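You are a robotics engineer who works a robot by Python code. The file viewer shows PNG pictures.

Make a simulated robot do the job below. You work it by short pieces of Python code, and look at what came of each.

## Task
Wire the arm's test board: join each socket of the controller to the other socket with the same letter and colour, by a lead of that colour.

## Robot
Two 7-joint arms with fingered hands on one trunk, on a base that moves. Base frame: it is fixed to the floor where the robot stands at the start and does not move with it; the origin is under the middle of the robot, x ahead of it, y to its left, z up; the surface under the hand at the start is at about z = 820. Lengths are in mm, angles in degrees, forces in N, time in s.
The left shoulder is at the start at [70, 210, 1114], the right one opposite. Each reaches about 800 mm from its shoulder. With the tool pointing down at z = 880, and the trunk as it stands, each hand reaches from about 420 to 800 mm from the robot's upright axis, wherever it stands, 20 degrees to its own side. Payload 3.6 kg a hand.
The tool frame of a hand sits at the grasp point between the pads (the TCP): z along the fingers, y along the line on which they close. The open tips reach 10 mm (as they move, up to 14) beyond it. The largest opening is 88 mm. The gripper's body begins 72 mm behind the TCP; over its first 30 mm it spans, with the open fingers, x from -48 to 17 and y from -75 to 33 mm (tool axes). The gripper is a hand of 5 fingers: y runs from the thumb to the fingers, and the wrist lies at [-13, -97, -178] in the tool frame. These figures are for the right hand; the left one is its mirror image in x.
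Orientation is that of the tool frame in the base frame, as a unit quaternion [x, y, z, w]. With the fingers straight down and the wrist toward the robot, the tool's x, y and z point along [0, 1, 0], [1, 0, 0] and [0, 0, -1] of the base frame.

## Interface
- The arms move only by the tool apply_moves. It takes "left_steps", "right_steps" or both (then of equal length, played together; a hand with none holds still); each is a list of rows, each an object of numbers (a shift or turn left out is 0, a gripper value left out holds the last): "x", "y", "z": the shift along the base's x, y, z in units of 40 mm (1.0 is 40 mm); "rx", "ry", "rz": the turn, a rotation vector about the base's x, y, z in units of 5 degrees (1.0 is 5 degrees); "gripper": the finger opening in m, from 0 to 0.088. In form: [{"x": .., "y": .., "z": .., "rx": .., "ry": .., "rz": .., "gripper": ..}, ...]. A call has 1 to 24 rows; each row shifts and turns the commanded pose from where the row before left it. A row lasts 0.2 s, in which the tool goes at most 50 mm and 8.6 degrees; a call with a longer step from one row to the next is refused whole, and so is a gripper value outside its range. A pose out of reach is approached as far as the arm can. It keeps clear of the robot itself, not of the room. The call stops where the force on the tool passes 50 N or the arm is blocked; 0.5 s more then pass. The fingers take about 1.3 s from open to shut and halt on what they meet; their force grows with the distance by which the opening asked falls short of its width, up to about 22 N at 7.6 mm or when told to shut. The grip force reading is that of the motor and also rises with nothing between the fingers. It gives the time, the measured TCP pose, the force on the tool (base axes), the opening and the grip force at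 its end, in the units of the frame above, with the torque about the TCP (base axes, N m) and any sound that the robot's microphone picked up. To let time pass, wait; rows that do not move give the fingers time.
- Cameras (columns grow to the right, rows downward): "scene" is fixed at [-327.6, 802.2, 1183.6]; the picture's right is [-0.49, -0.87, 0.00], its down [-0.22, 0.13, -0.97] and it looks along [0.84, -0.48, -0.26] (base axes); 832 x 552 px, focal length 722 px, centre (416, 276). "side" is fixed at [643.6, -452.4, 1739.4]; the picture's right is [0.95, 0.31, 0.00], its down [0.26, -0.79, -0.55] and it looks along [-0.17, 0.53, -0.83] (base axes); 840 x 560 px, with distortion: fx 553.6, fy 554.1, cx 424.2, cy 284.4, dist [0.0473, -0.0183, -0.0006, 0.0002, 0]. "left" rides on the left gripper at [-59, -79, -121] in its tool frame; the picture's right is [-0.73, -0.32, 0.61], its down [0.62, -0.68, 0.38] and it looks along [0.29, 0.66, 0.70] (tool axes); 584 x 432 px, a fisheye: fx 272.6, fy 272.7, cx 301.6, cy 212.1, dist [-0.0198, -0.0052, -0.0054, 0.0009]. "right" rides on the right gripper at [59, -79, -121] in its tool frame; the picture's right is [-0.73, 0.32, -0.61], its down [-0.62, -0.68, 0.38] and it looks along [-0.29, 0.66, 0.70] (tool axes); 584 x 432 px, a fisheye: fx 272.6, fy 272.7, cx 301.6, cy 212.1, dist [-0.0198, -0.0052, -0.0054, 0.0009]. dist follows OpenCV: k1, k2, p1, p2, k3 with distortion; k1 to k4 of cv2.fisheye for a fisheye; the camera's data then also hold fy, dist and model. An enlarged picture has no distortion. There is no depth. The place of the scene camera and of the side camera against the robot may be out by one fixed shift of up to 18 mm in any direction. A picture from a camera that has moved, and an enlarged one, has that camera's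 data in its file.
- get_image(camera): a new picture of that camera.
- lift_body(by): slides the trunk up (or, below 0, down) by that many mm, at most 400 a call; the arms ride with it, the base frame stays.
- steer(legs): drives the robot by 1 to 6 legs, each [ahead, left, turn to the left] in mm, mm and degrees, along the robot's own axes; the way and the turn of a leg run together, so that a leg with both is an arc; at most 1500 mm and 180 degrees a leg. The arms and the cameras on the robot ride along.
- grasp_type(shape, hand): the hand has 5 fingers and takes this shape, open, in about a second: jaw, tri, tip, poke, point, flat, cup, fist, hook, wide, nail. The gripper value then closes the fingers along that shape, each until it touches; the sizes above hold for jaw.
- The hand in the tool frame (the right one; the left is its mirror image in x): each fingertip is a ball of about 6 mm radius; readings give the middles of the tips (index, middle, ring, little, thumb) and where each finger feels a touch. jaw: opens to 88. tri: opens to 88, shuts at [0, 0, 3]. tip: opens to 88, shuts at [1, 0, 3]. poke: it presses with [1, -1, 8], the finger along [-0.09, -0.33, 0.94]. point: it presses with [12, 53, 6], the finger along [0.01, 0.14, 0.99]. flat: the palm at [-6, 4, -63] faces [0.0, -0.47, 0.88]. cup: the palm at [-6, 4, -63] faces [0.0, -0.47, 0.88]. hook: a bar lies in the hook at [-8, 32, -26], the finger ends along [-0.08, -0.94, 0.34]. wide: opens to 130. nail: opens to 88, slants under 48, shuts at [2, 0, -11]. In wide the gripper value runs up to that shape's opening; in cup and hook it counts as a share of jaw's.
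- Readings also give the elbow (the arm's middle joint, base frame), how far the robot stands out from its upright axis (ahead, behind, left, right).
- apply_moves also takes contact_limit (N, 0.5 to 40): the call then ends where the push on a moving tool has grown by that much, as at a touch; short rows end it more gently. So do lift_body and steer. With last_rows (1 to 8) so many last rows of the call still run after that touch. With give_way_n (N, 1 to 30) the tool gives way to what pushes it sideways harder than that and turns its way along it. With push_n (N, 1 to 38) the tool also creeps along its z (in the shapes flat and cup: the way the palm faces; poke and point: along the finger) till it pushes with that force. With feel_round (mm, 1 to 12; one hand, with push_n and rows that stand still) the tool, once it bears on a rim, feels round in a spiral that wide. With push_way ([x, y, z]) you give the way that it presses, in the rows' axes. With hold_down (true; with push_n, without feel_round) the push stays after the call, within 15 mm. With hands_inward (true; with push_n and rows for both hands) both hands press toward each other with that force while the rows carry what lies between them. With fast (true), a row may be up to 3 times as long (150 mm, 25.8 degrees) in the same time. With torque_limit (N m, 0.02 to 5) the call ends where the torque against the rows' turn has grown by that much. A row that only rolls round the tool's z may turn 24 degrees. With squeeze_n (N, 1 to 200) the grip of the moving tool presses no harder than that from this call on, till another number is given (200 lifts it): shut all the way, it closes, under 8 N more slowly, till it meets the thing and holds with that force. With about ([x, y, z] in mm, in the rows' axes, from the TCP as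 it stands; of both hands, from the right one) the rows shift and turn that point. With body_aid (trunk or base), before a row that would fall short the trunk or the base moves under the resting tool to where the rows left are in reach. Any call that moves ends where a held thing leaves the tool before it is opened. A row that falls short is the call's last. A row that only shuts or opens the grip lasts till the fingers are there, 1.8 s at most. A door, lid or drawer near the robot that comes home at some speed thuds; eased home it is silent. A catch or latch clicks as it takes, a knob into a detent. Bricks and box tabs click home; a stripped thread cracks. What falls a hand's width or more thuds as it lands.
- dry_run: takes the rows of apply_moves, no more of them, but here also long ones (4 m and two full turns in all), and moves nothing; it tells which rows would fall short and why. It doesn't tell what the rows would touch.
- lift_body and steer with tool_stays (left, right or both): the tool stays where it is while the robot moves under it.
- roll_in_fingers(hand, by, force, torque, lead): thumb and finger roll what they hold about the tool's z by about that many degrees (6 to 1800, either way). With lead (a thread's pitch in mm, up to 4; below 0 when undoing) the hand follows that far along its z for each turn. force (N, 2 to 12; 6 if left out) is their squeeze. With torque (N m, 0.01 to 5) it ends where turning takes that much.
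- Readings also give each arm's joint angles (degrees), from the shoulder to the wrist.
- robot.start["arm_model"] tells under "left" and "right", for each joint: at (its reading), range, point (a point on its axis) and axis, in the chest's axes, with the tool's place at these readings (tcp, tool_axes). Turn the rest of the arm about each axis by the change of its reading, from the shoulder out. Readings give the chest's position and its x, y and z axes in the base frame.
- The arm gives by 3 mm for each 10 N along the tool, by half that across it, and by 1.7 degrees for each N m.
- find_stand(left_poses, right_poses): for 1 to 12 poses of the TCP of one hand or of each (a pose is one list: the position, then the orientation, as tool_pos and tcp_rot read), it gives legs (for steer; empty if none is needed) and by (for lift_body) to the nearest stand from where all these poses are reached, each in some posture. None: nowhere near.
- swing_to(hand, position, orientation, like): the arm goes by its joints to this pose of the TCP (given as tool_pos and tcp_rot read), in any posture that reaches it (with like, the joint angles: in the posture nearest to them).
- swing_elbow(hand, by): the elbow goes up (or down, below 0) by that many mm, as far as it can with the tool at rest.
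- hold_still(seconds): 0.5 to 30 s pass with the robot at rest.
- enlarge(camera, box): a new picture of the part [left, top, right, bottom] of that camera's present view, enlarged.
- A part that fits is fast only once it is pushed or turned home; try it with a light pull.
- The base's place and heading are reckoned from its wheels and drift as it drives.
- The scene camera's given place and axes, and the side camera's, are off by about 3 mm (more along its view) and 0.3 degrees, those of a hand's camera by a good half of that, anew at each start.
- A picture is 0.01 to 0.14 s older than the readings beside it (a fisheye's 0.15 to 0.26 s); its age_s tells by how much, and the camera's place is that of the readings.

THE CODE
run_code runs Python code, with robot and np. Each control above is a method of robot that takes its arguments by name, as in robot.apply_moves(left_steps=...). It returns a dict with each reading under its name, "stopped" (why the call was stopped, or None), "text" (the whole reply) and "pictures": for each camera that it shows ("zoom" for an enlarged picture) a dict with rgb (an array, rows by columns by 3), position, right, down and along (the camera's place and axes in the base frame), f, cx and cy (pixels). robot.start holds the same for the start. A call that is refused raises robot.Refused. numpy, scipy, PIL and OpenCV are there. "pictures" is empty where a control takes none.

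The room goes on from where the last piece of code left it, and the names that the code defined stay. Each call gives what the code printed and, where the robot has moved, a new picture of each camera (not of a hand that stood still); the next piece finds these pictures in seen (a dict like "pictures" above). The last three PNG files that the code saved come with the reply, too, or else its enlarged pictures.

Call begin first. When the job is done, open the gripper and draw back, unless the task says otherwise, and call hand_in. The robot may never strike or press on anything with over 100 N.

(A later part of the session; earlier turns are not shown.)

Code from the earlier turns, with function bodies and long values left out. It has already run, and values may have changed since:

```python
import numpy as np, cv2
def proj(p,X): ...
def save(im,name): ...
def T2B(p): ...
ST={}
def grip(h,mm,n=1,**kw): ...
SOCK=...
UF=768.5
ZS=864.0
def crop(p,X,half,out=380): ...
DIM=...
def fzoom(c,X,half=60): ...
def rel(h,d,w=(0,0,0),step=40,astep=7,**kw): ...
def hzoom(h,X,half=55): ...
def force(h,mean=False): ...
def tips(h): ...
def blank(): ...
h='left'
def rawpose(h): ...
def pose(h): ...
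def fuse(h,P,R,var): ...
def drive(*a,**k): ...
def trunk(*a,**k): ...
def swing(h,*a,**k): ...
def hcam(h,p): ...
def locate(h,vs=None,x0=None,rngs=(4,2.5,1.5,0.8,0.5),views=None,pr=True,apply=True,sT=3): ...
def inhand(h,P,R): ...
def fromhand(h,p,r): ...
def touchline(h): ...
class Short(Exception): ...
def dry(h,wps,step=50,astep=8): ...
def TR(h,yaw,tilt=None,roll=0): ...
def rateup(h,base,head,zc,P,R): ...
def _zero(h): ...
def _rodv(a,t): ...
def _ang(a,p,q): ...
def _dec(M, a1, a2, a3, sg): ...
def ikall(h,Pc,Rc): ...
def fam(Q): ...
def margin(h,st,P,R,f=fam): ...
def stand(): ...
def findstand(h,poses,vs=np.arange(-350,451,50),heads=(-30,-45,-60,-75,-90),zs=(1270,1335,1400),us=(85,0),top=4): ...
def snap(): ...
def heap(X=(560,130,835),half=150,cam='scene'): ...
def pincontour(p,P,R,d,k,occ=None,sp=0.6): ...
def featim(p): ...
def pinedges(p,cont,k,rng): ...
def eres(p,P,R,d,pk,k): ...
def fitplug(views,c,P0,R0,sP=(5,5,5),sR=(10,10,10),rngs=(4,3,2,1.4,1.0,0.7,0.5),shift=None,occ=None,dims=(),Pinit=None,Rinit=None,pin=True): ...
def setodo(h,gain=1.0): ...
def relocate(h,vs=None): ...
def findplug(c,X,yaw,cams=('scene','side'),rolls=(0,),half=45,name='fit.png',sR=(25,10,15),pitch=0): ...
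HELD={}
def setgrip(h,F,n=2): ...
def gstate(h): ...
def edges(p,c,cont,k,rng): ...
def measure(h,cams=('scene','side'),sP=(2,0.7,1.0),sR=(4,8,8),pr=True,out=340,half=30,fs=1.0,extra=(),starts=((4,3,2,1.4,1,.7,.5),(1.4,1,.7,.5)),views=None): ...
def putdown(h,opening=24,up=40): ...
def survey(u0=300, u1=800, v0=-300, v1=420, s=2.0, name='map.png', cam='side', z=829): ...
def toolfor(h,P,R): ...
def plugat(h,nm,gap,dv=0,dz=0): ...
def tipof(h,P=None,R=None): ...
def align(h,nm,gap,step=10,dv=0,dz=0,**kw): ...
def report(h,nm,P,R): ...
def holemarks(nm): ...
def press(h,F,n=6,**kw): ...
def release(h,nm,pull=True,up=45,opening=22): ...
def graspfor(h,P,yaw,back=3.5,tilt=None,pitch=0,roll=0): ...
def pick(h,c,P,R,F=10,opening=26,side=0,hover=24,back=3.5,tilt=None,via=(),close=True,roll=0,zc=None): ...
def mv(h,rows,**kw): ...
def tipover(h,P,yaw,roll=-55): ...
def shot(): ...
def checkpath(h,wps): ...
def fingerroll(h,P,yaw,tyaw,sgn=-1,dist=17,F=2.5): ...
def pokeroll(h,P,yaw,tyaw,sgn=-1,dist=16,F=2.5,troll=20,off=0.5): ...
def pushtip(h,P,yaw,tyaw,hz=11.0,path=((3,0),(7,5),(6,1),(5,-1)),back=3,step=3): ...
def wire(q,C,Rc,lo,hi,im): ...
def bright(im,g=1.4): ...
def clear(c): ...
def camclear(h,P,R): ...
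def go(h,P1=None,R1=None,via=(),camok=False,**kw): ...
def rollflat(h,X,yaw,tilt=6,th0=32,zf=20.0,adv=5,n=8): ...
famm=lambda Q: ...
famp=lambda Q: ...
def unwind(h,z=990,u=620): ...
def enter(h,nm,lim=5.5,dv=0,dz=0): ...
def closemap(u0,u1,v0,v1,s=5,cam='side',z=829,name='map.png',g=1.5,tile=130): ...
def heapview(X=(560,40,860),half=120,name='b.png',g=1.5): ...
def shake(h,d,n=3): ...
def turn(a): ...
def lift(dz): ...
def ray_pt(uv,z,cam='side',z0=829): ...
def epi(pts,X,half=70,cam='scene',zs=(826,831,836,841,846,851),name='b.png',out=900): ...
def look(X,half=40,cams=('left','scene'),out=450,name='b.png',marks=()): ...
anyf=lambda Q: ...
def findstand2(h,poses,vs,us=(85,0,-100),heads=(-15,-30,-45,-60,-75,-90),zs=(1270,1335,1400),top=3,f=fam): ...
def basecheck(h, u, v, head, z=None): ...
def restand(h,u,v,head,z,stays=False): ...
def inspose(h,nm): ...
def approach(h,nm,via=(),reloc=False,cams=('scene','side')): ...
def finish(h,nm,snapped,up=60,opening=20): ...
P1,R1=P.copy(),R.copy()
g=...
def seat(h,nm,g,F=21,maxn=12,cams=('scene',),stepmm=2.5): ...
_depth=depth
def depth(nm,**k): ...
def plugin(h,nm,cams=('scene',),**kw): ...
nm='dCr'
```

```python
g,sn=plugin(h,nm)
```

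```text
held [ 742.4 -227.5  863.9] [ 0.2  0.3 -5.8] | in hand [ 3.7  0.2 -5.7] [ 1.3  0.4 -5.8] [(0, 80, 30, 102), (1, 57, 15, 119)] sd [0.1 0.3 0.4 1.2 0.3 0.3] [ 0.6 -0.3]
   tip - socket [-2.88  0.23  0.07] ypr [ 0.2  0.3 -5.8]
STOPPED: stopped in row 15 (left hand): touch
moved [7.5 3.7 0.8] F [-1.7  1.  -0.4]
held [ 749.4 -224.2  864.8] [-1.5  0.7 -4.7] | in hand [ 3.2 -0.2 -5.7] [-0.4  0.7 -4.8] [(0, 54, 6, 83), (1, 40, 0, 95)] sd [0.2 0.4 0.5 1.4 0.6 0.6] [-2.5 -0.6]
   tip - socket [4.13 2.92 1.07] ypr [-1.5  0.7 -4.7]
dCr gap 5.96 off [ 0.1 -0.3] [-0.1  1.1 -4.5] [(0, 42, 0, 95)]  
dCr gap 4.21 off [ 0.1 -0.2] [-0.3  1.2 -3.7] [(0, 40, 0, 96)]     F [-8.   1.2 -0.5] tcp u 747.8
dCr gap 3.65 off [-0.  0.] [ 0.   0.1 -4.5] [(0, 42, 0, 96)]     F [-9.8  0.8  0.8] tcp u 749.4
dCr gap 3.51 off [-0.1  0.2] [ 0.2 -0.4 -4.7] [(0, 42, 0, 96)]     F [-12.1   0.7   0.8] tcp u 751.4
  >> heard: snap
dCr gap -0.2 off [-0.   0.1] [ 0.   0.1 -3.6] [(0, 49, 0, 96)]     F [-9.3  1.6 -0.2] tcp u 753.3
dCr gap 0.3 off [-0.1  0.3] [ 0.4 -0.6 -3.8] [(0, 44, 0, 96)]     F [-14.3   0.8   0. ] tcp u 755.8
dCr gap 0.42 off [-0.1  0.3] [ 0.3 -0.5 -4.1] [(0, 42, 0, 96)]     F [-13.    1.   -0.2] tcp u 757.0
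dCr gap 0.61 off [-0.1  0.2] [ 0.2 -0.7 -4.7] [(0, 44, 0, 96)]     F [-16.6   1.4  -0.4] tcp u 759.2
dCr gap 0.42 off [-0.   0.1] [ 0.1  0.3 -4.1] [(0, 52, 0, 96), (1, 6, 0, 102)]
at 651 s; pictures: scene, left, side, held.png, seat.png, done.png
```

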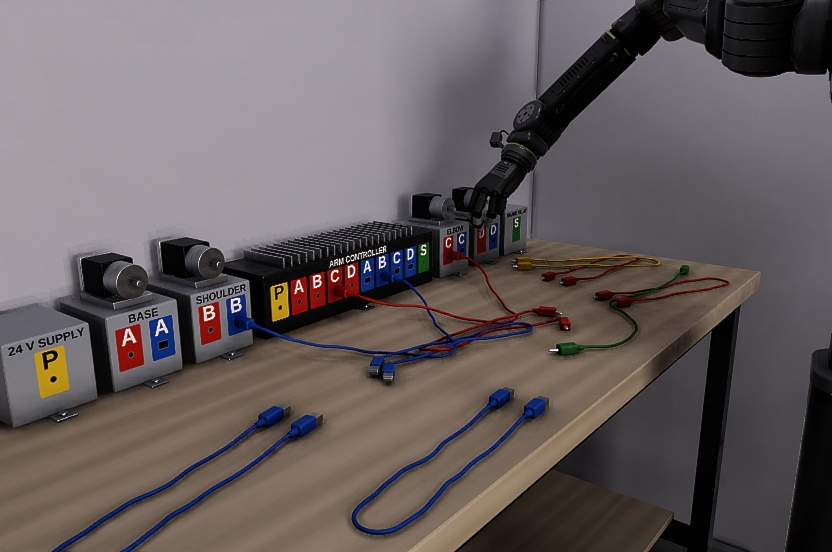

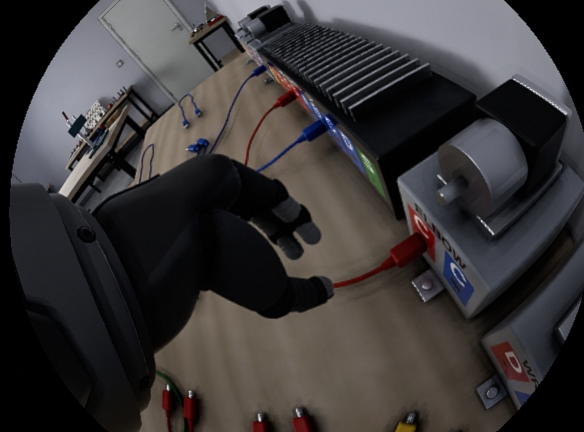

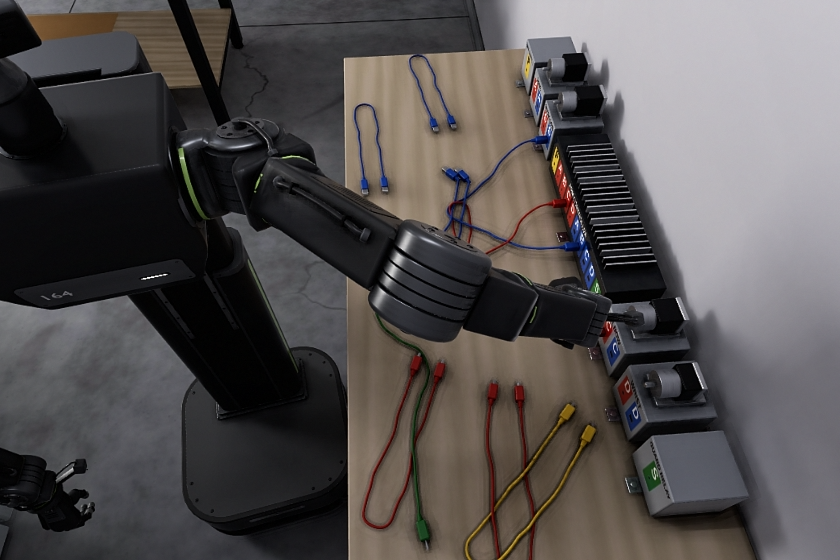

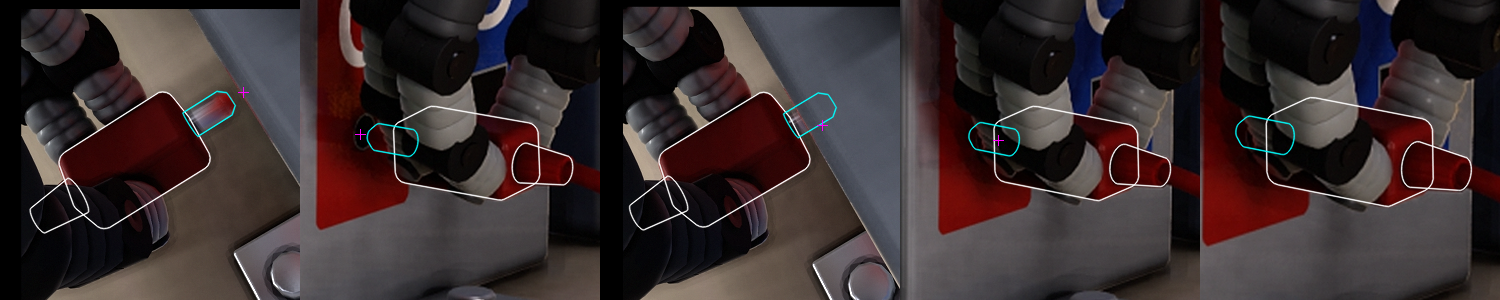

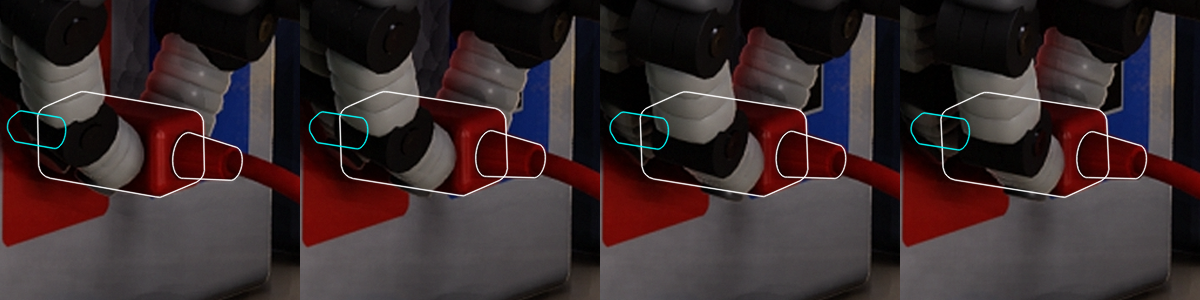

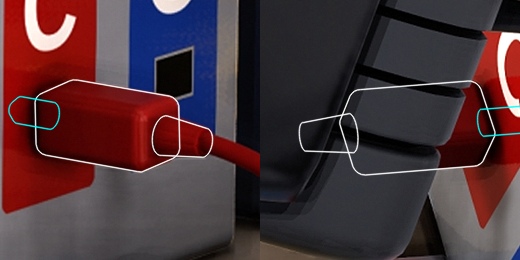

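```python
go(h,[580,-100,1010],TR(h,10))
restand(h,80,150,-75,1280)
go(h,[670,330,925],TR(h,10)); relocate(h)
closemap(420,720,-190,270,s=3.3,tile=150);
Pb,Rb,inf=findplug('b',[572,208],120,rolls=(0,90),name='a.png'); Pa,Ra,inf=findplug('b',[546,214],118,rolls=(0,90),name='b.png')
```

```text
go left [ 580.6 -100.1 1010.1] err [-0.6  0.1 -0.1] [0. 0. 0.] q [127  23 113 127   6  17 -67] F [-0.8 -0.6  0.5]
trunk None 1274.9
drive None [ 81.7 139.1 -75.1]
stand [  82.  139.  -75. 1280.] hand [ 638.  215. 1049.]
go left [669.8 331.1 926. ] err [ 0.2 -1.1 -1. ] [ 0.1 -0.   0. ] q [113  55 121 109   1  -1 -70] F [-0.2 -0.5  0.3]
locate [ 3.28  4.88 -0.78  0.    0.23  0.08] {'n': 161, 'tot': 275, 'med': 0.065, 'labs': ['cAr', 'cP', 'dAb', 'dAr', 'dBb', 'dBr', 'dP'], 'sd': array([0.08, 0.13, 0.22, 0.09, 0.07, 0.02])}
plug [571.2 205.5 829.3] [120.5  -0.6  -0.1] [(0, 92, 54, 120), (1, 99, 35, 138)] [-0.1  0.1 -0.  -0. ]
plug [546.  212.9 829.4] [127.6  -0.4   1.9] [(0, 112, 56, 127), (1, 120, 55, 141)] [ 0.   0.  -0.  -0.1]
at 658 s; pictures: scene, right, left, side, map.png, a.png, b.png
```

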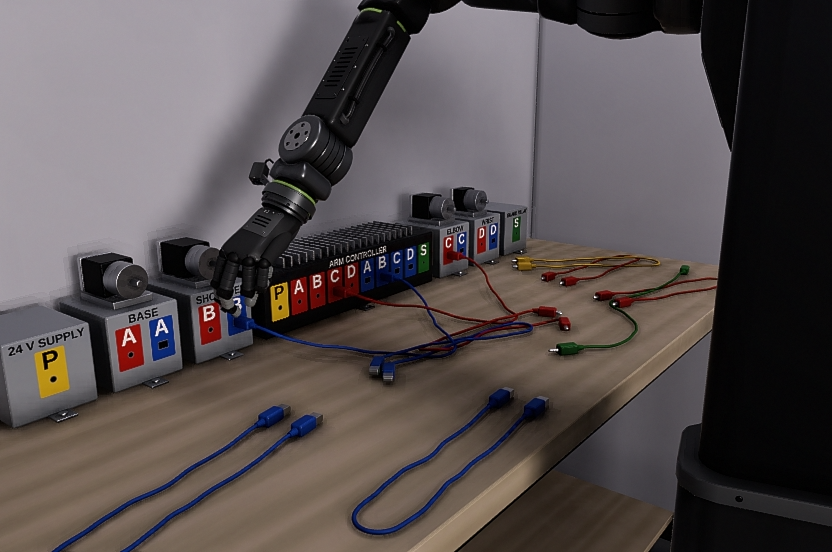

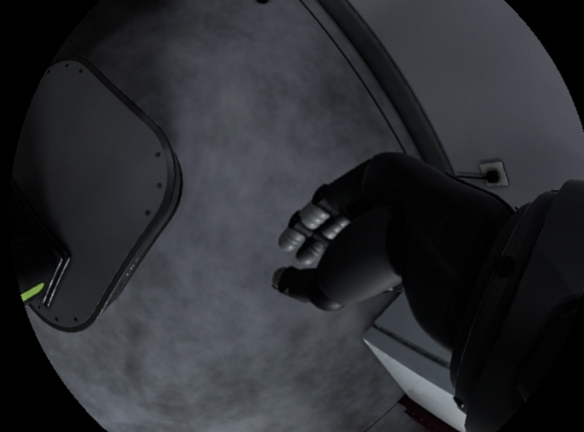

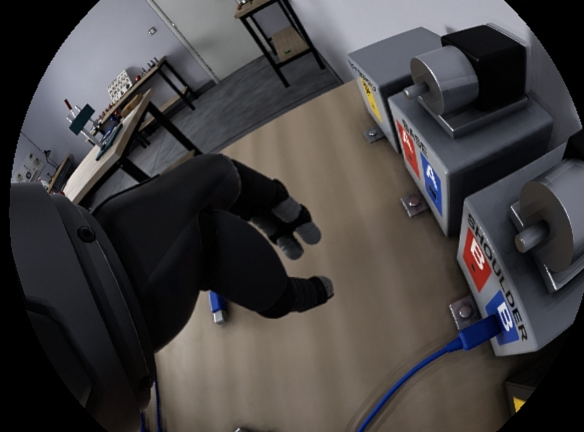

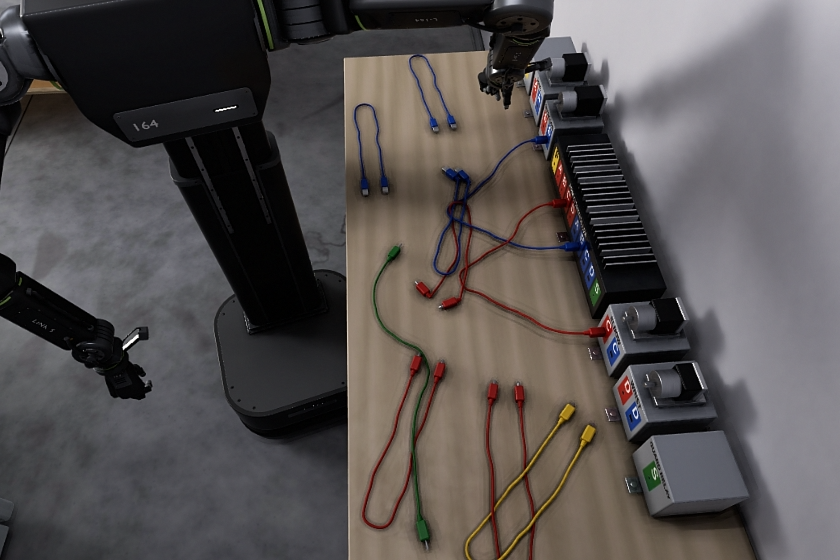

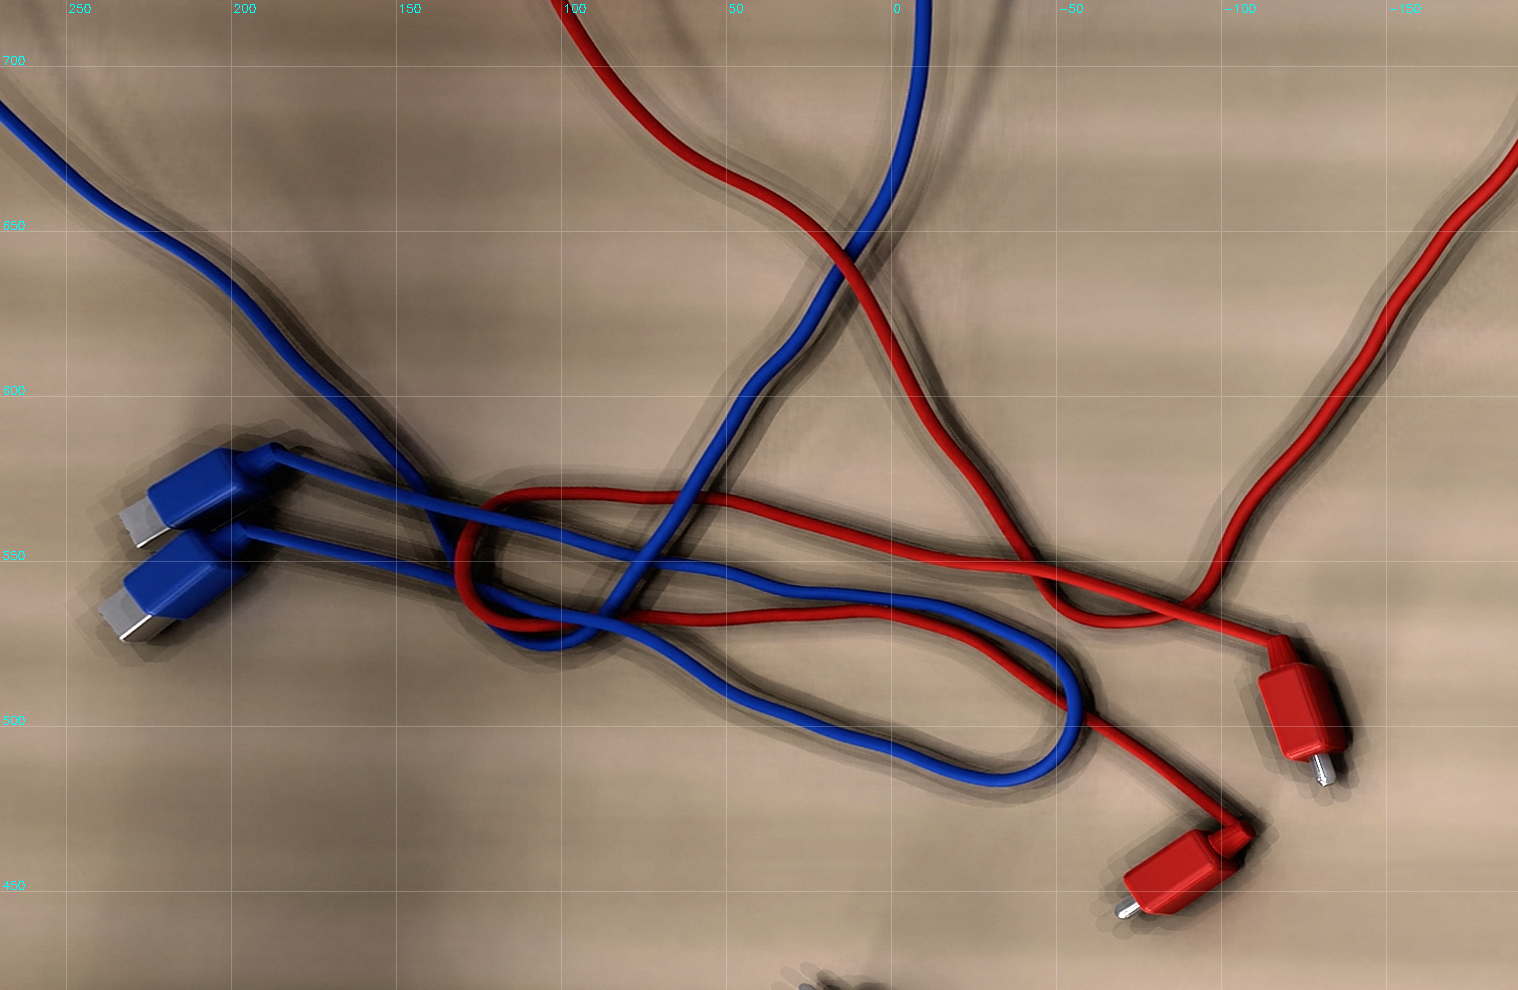

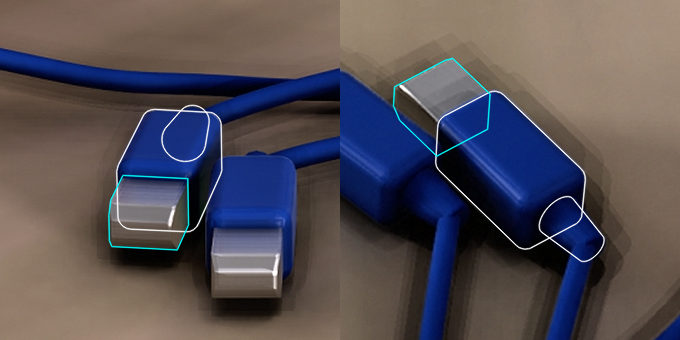

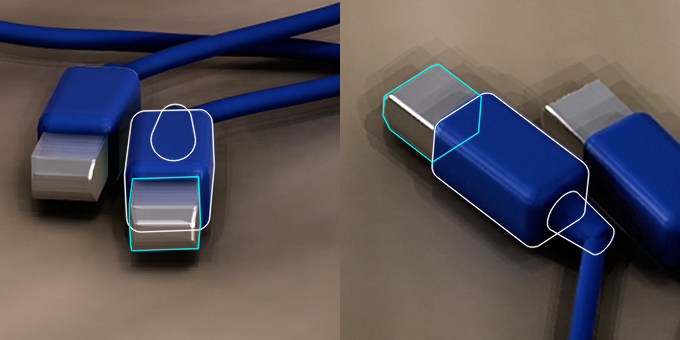

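```python
X=ray_pt((555.5,181),831.5); print(X)
grip(h,10)
go(h,X+[0,0,30],TR(h,78,8),via=[([600,250,920],TR(h,45))])
look(X,half=35,cams=('left','scene','side'),out=380,marks=[X]);
```

```text
[555.09 178.65 831.5 ]
go left [555.2 177.6 860.7] err [-0.1  1.   0.8] [-0.2  0.  -0.2] q [103  47 143 104  33  42 -29] F [-0.4 -0.1  0.1]
at 662 s; pictures: scene, left, side, b.png
```

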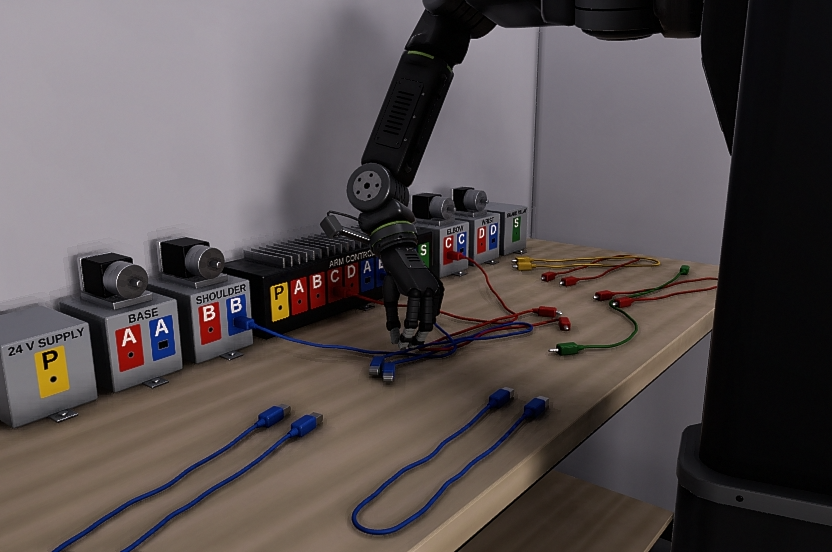

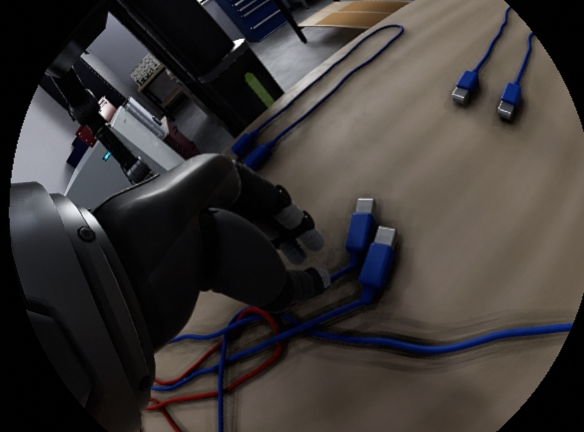

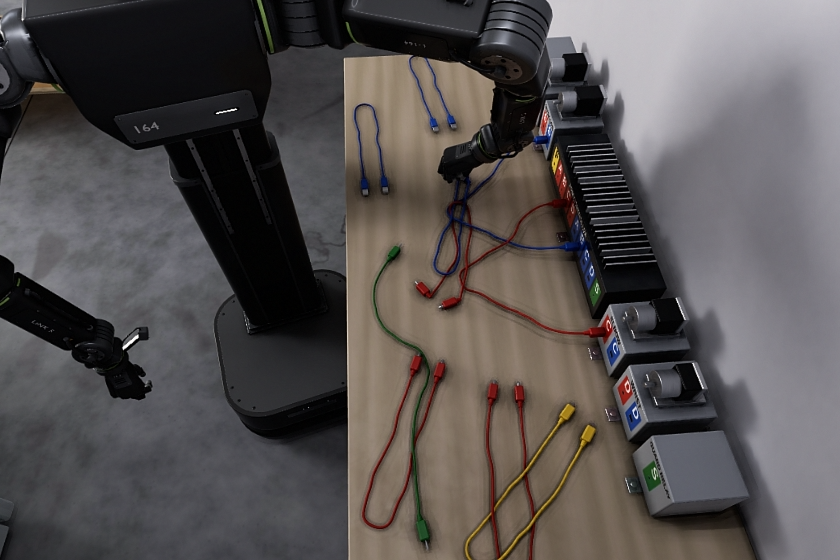

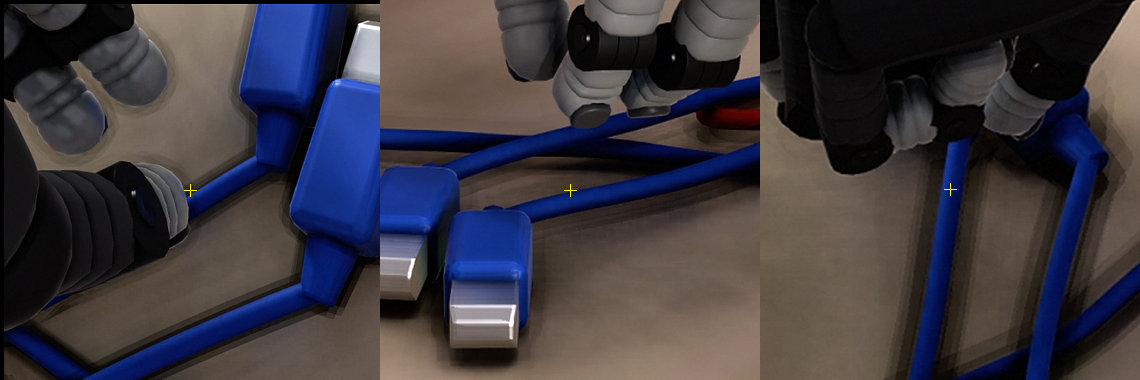

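```python
X=ray_pt((555.5,180),829); 
go(h,[X[0],X[1],842],TR(h,78,8),step=6,check=False,q=True,contact_limit=3)
r=rel(h,[0,0,-12],step=1,contact_limit=2); print(pose(h)[0],touchline(h))
rel(h,[0,0,0.6]); grip(h,2,n=2,squeeze_n=4); gstate(h)
P0=pose(h)[0]
go(h,P0+[-25,2,0.5],TR(h,65,8),step=5,check=False,q=True,contact_limit=3)
a=look([545,205,830],half=50,cams=('left','scene'),name=None)
go(h,P0+[-52,0,0.5],TR(h,55,8),step=5,check=False,q=True,contact_limit=3)
b=look([535,205,830],half=50,cams=('left','scene'),name=None); save(np.vstack([a,b]),'b.png')
```

```text
STOPPED: stopped in row 10 (left hand): touch
[556.81 180.57 832.32] []
t 667.6 w 6.0 F 4.6 [[-7.2, 6.5, 2.4], [6.5, 6.0, 2.1], [-0.2, -8.4, 0.3]] []
at 671 s; pictures: scene, left, side, b.png
```

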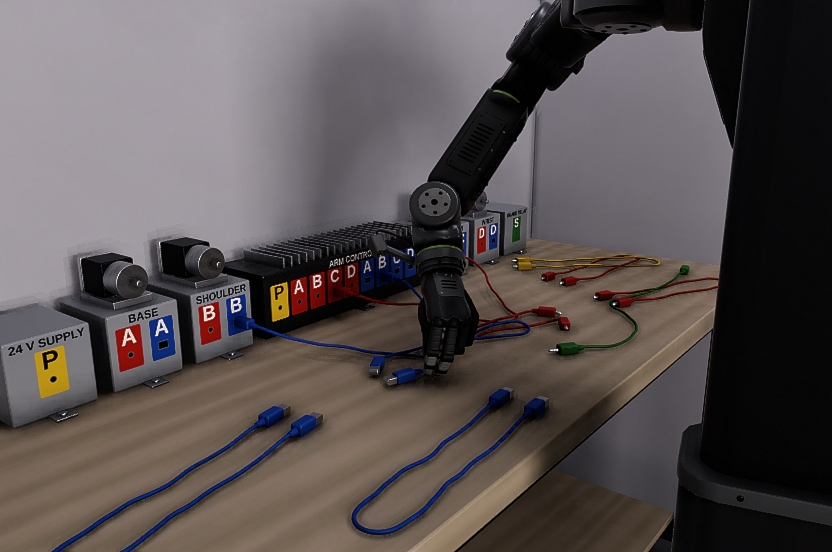

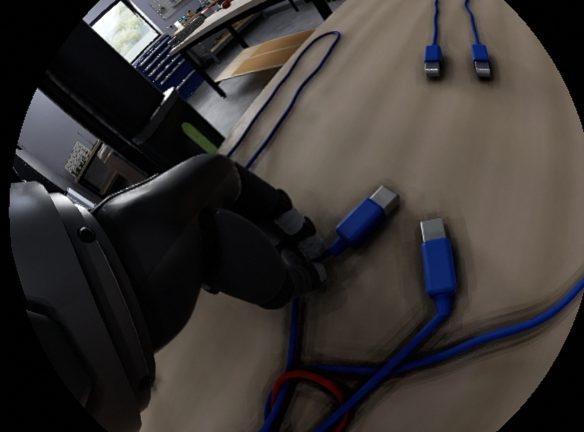

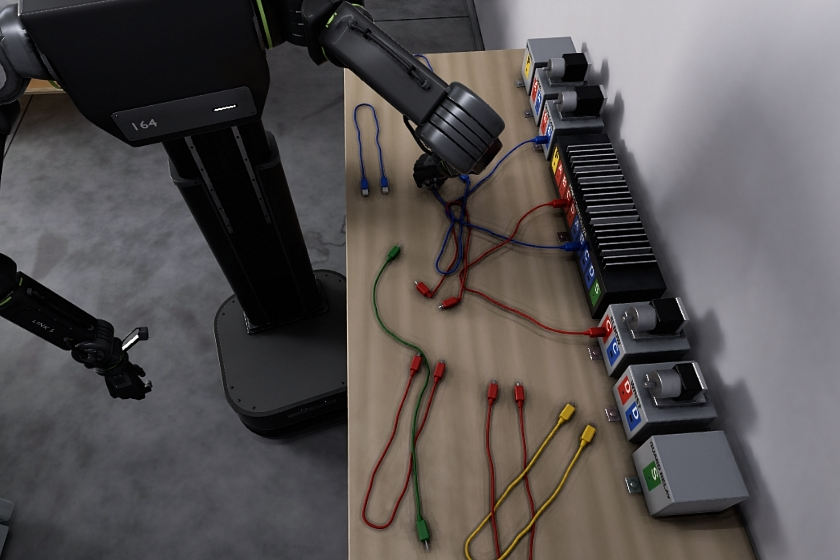

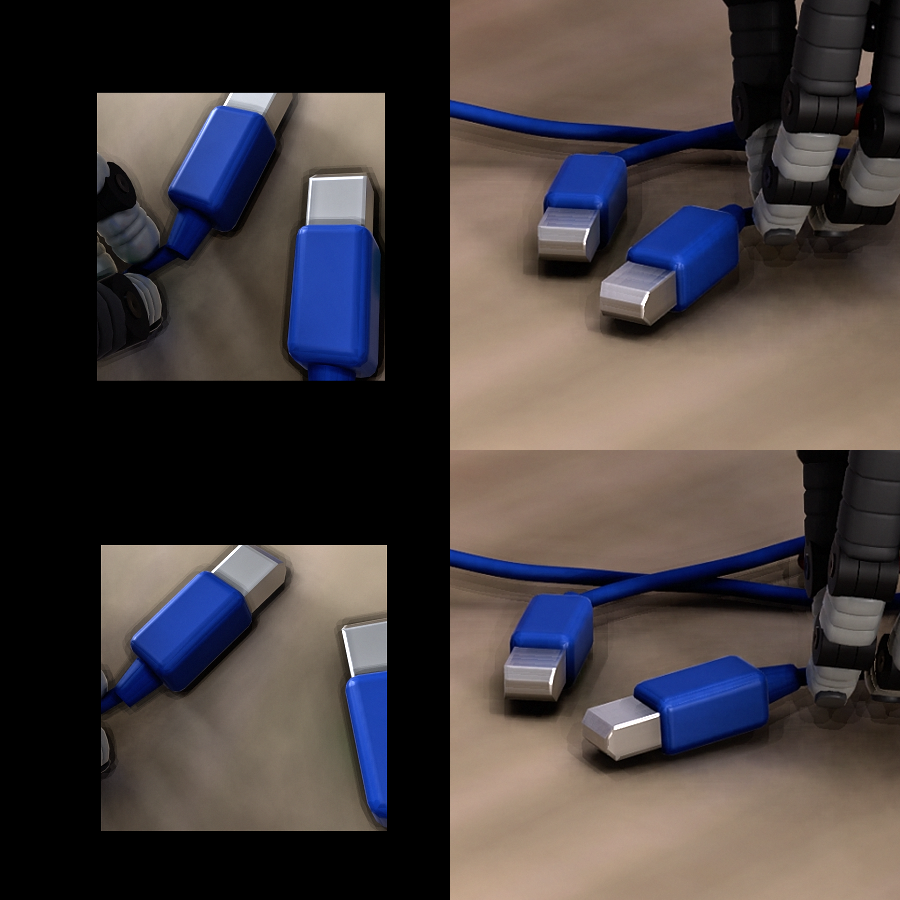

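```python
go(h,P0+[-68,-4,0.5],TR(h,50,8),step=5,check=False,q=True,contact_limit=3)
grip(h,12,n=2,squeeze_n=11); rel(h,[0,0,45],step=10); grip(h,26)
go(h,[560,205,885],TR(h,100))
Pb,Rb,inf=findplug('b',[571,205],120,rolls=(0,),cams=('scene','left'),name='a.png')
pick(h,'b',Pb,Rb,F=12,opening=26,back=4.5)
rel(h,[2,-3,25],step=6); gstate(h)
```

```text
go left [559.5 204.7 885. ] err [ 0.5  0.3 -0. ] [-0.  -0.1  0. ] q [ 83  36 132 102  66  71 -37] F [ 0.2 -1.5  0. ]
plug [573.1 205.1 828.8] [119.5  -0.3  -0.2] [(0, 109, 52, 121), (1, 109, 54, 134)] [-1.5 -0.3 -0.4 -0.3]
hover fit [ 0.2  0.3 -0.1] [119.9  -1.3  -0.1] [(0, 111, 56, 127)]
STOPPED: stopped in row 9 (left hand): touch
touch z 834.7 []
low fit [ 1.1 -0.1  0.6] [(0, 105, 56, 153)]
t 685.5 w 11.1 F 11.5 [[-7.5, 11.1, 3.0], [8.0, 10.8, 3.5], [-0.5, -11.6, 1.4]] ['[[-6.8, 6.9, 2.9], [8.4, 7.6, 2.5], -, -, [-0.4, -7.1, 1.8]]']
t 686.9 w 11.2 F 12.0 [[-7.5, 11.1, 3.0], [8.0, 10.8, 3.5], [0.0, -10.9, 2.5]] ['[[-6.9, 6.9, 3.6], [8.2, 8.1, 2.9], -, -, [-0.3, -7.9, 1.7]]']
at 687 s; pictures: scene, left, side, a.png, fit.png
```

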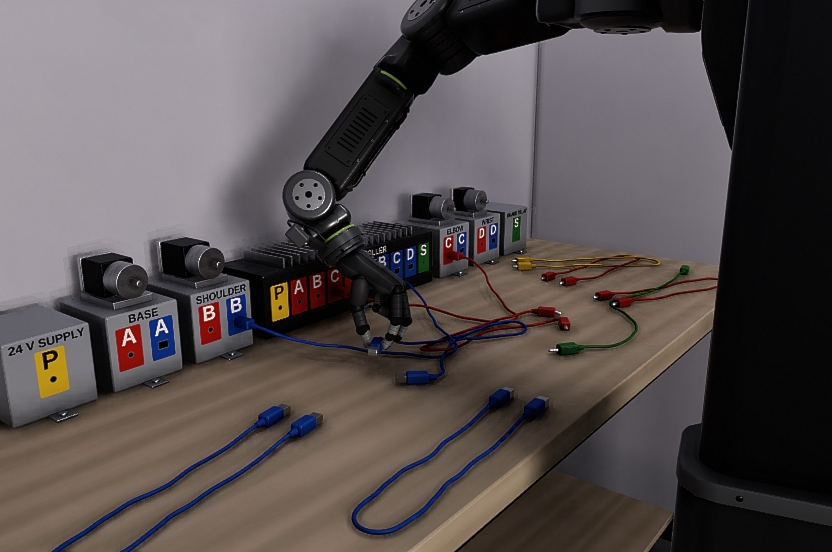

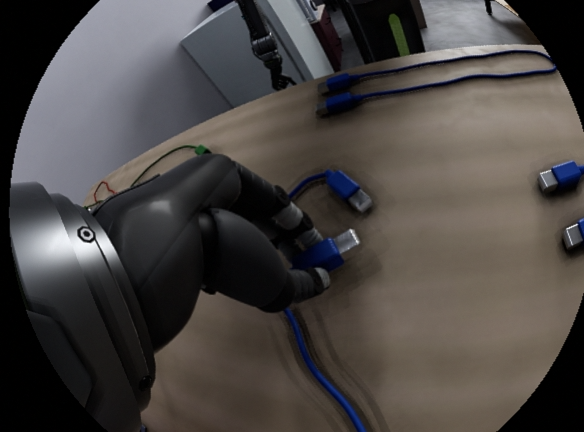

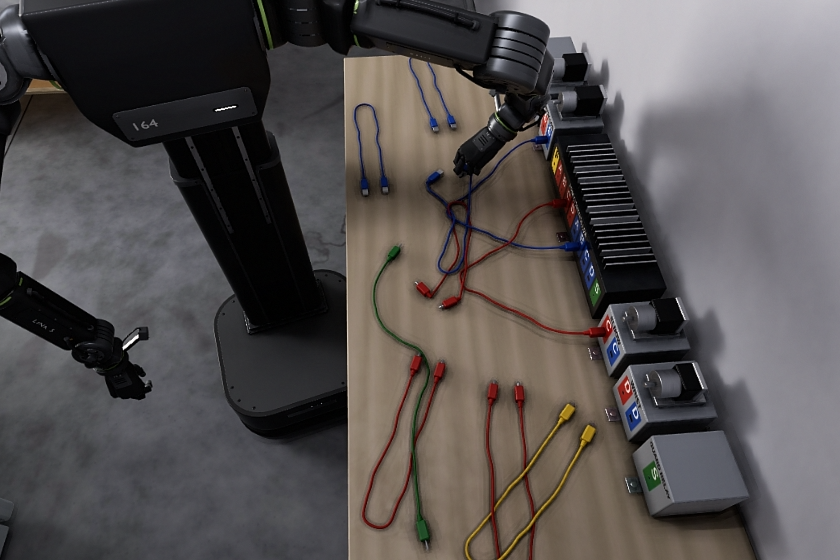

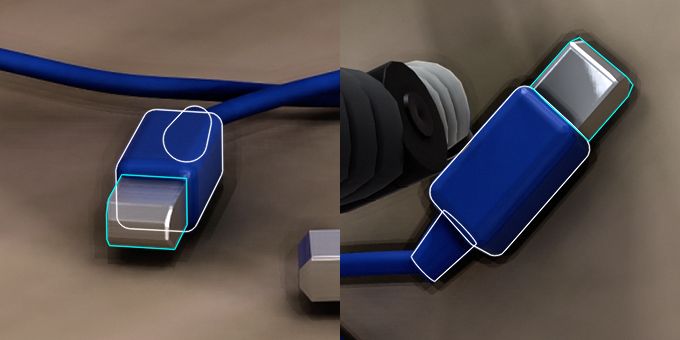

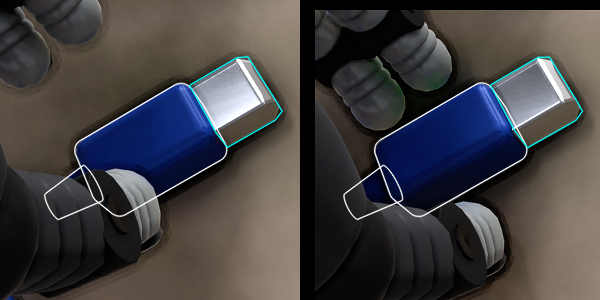

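```python
open('/workdir/lib28.py','w').write('''
def approach(h,nm,via=(),reloc=False,cams=('scene','side'),z=872,u=680,step=30):
    v=SOCK[nm][0]
    go(h,[u,v,z],TR(h,0),via=via,step=step,q=True)
    (relocate if reloc else locate)(h)
    P,R,i1=measure(h,cams=cams,out=300,sP=(3,1,1.5),sR=(8,15,10)); HELD[h]['ih0']=HELD[h]['ih']
    Pt,Rt=toolfor(h,*plugat(h,nm,30))
    if z>876: go(h,Pt+[0,0,z-872],Rt,step=10,astep=4,q=True)
    align(h,nm,30); locate(h)
    P,R,i2=measure(h,cams=cams,out=300); report(h,nm,P,R); HELD[h]['ih0']=HELD[h]['ih']
    save(np.vstack([i1['im'],i2['im']]),'appr.png')
    print('q',np.round(ST[h+'_joint angles']).astype(int),'F',force(h).round(1))
''')
exec(open('/workdir/lib28.py').read())
nm='cAb'; print([round(margin(h,stand(),*p)[0]) for p in inspose(h,nm)])
go(h,[600,150,910],TR(h,30),via=[([580,190,885],TR(h,80))],step=15)
approach(h,nm,via=[([640,80,915],TR(h,5))],z=890,step=15)
```

```text
[22, 29]
go left [599.2 149.4 910. ] err [0.8 0.6 0. ] [ 0.1 -0.1  0.1] q [ 99  18 136 115  42  28 -63] F [-0.   0.2  1. ]
locate [-2.    1.95  3.48 -0.06  0.02 -0.27] {'n': 18, 'tot': 190, 'med': 0.169, 'labs': ['cBr', 'cCb', 'cCr', 'cDb', 'cS'], 'sd': array([0.41, 0.26, 0.78, 0.2 , 0.25, 0.12])}
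held [683.8   0.9 883.7] [-0.9 -4.9 -2.3] | in hand [ 3.8 -0.  -5.6] [-1.  -4.9 -2.2] [(0, 92, 47, 122), (1, 39, 19, 134), (2, 34, 24, 150)] sd [0.1 0.3 0.5 1.4 0.2 0.3] [-2.2 -1.1  3.  -0.1]
locate [-3.64  0.45  1.33  0.09 -0.08 -0.07] {'n': 223, 'tot': 349, 'med': 0.037, 'labs': ['cAb', 'cAr', 'cBb', 'cBr', 'cCb', 'cCr', 'cDb', 'cDr', 'cP'], 'sd': array([0.04, 0.07, 0.14, 0.07, 0.06, 0.02])}
held [708.2   2.5 865.4] [-1.9  2.6  0.7] | in hand [ 4.   0.  -5.6] [-2.7 -2.3 -1.8] [(0, 96, 55, 121), (1, 68, 38, 133), (2, 42, 40, 153)] sd [0.1 0.3 0.5 1.1 0.2 0.3] [-0.1 -0.2  0.2  0.1]
   tip - socket [-33.63   0.29   2.64] ypr [-1.9  2.6  0.7]
q [ 84   5 132  86  33  36 -55] F [ 0.5  1.1 -0.3]
at 695 s; pictures: scene, left, side, appr.png
```

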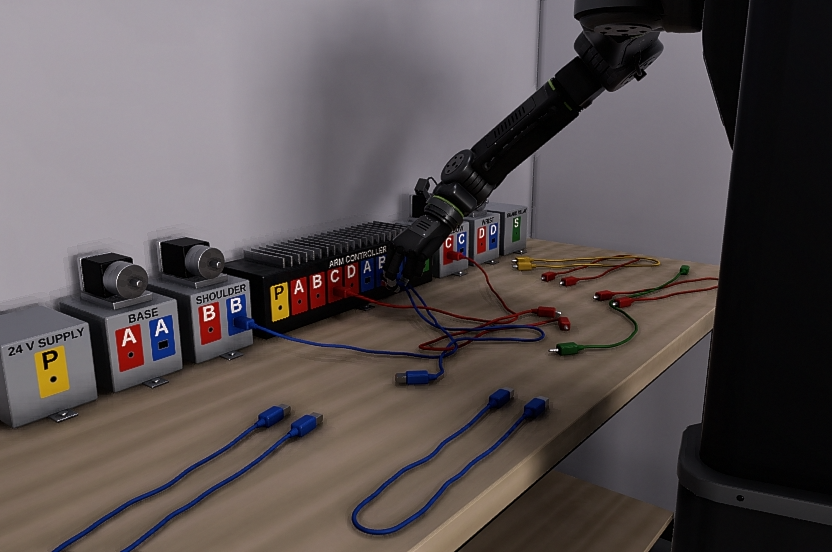

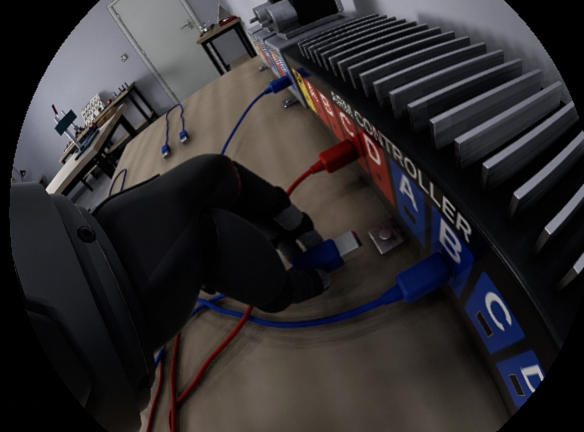

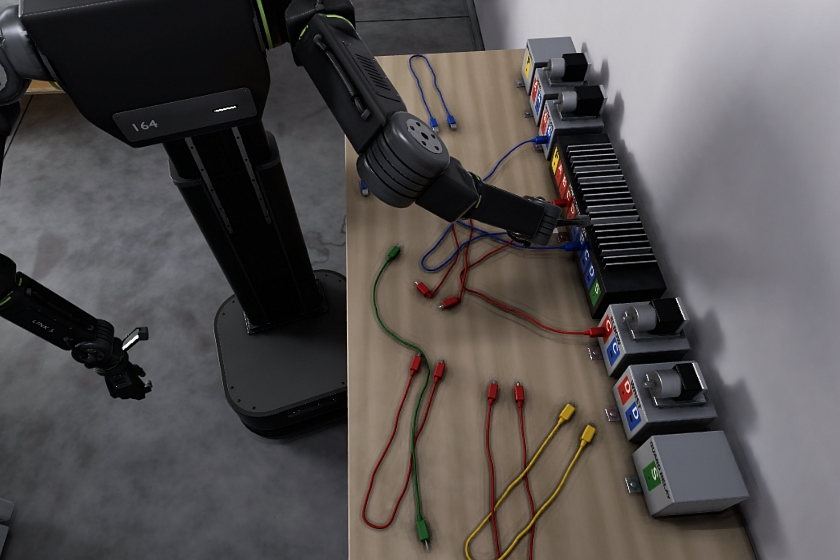

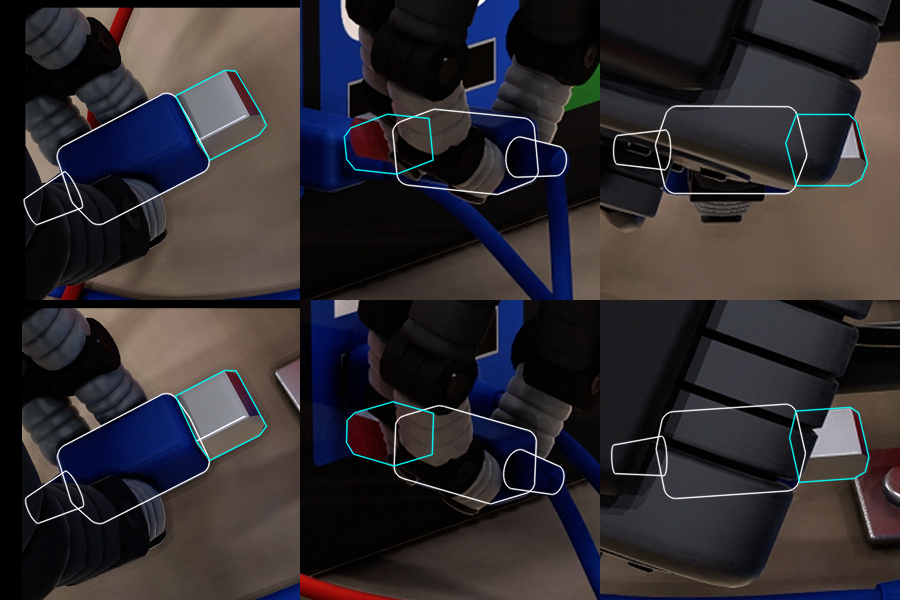

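```python
align(h,nm,26); locate(h)
P,R,i2=measure(h,out=300); report(h,nm,P,R); HELD[h]['ih0']=HELD[h]['ih']
g,sn=plugin(h,nm)
```

```text
locate [-0.98 -0.08 -0.01  0.07 -0.14 -0.24] {'n': 70, 'tot': 242, 'med': 0.04, 'labs': ['cAb', 'cBb', 'cCb', 'cDb', 'cDr', 'cP'], 'sd': array([0.06, 0.1 , 0.32, 0.14, 0.13, 0.03])}
held [715.    1.2 864.1] [ 1.  -0.3 -0.4] | in hand [ 4.  -0.  -5.5] [-1.5 -2.8 -2.2] [(0, 95, 55, 122), (1, 72, 38, 134), (2, 5, 5, 151)] sd [0.1 0.3 0.5 1.  0.2 0.3] [ 0.5  0.1 -0.4 -0.4]
   tip - socket [-26.79   0.34  -0.  ] ypr [ 1.  -0.3 -0.4]
held [738.9   1.4 863.9] [-1.8  1.5 -0.5] | in hand [ 3.8 -0.  -5.5] [-3.3 -1.1 -2.8] [(0, 92, 53, 121), (1, 65, 37, 130)] sd [0.1 0.3 0.4 1.3 0.2 0.3] [ 0.  -0.1]
   tip - socket [-2.96 -0.78  0.6 ] ypr [-1.8  1.5 -0.5]
STOPPED: stopped in row 10 (left hand): touch
moved [ 7.7  1.4 -0.5] F [-4.3  1.6 -0.7]
held [745.1   2.6 863.3] [-4.2  1.3 -0.7] | in hand [ 2.4 -0.1 -5.5] [-6.  -0.9 -3.1] [(0, 67, 28, 83), (1, 34, 7, 92)] sd [0.3 0.4 0.5 1.8 0.3 0.4] [-3.7  0.5]
   tip - socket [ 3.2  -0.66 -0.1 ] ypr [-4.2  1.3 -0.7]
cAb gap 13.08 off [ 0.  -0.1] [-0.5  1.4 -0.4] [(0, 32, 0, 78)]  
NOT ENTERED
at 700 s; pictures: scene, left, side, held.png
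```

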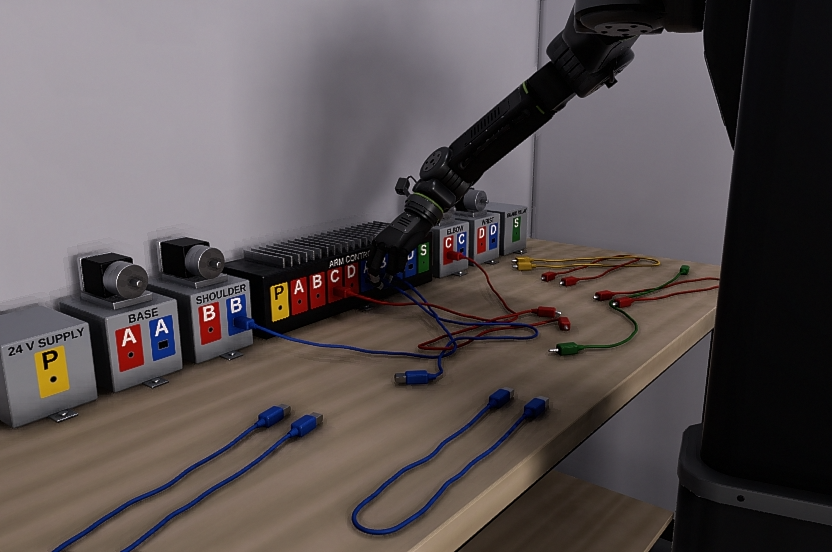

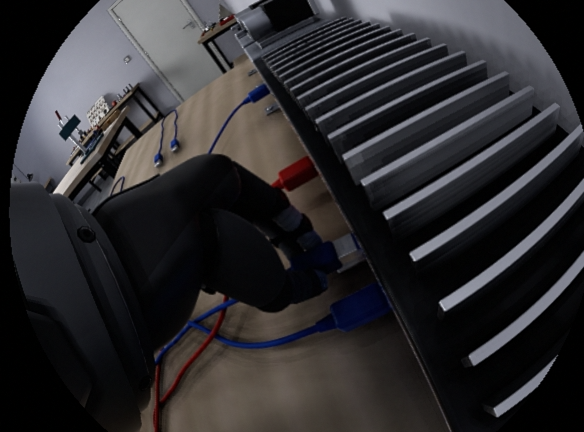

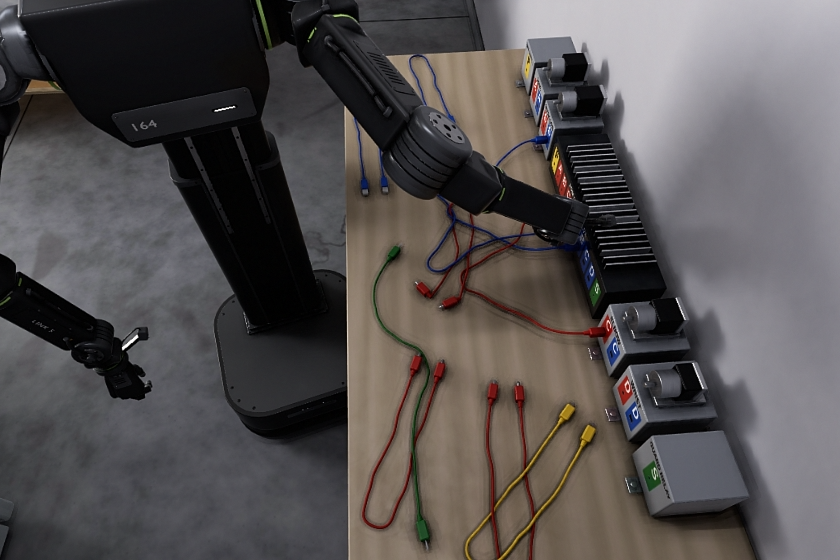

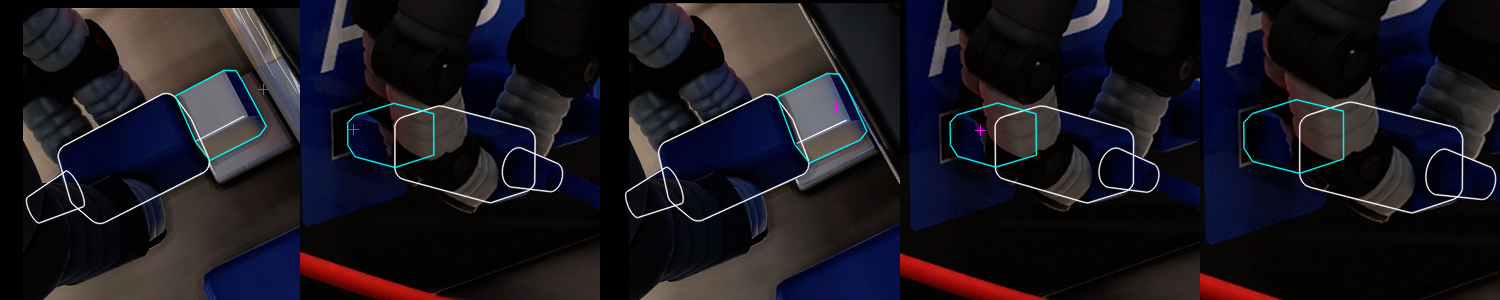

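```python
X=np.array([UF-6,SOCK[nm][0],ZS])
def look2(X,half=20,cams=('left','scene','side'),out=420,g=2.5,marks=()):
    ims=[]
    for cam in cams:
        p=hzoom(cam,X,50) if cam in('left','right') else fzoom(cam,X,45); q=crop(p,X,half,out); im=(255*np.clip(q['rgb']/255.*g,0,1)**0.75).astype(np.uint8).copy()
        for M in marks:
            a=proj(q,T2B(np.array(M,float))); cv2.drawMarker(im,tuple(int(t) for t in a),(255,255,0),cv2.MARKER_CROSS,10,1)
        ims.append(im)
    return np.hstack(ims)
a=look2(X)
rel(h,[-9,0,0],step=2); print(force(h))
b=look2(X); save(np.vstack([a,b]),'b.png')
P,R,i2=measure(h,cams=('scene',),out=400,sP=(4,1,1)); report(h,nm,P,R); save(i2['im'],'held.png')
```

```text
[0.45 0.57 1.  ]
held [738.8   1.5 863.7] [1.2 1.1 0.5] | in hand [ 4.6 -0.5 -5. ] [-0.6 -1.4 -1.7] [(0, 88, 54, 118), (1, 66, 39, 135)] sd [0.1 0.3 0.4 1.2 0.3 0.3] [-2.3  0.2]
   tip - socket [-3.02  0.77  0.24] ypr [1.2 1.1 0.5]
at 701 s; pictures: scene, left, side, b.png, held.png
```

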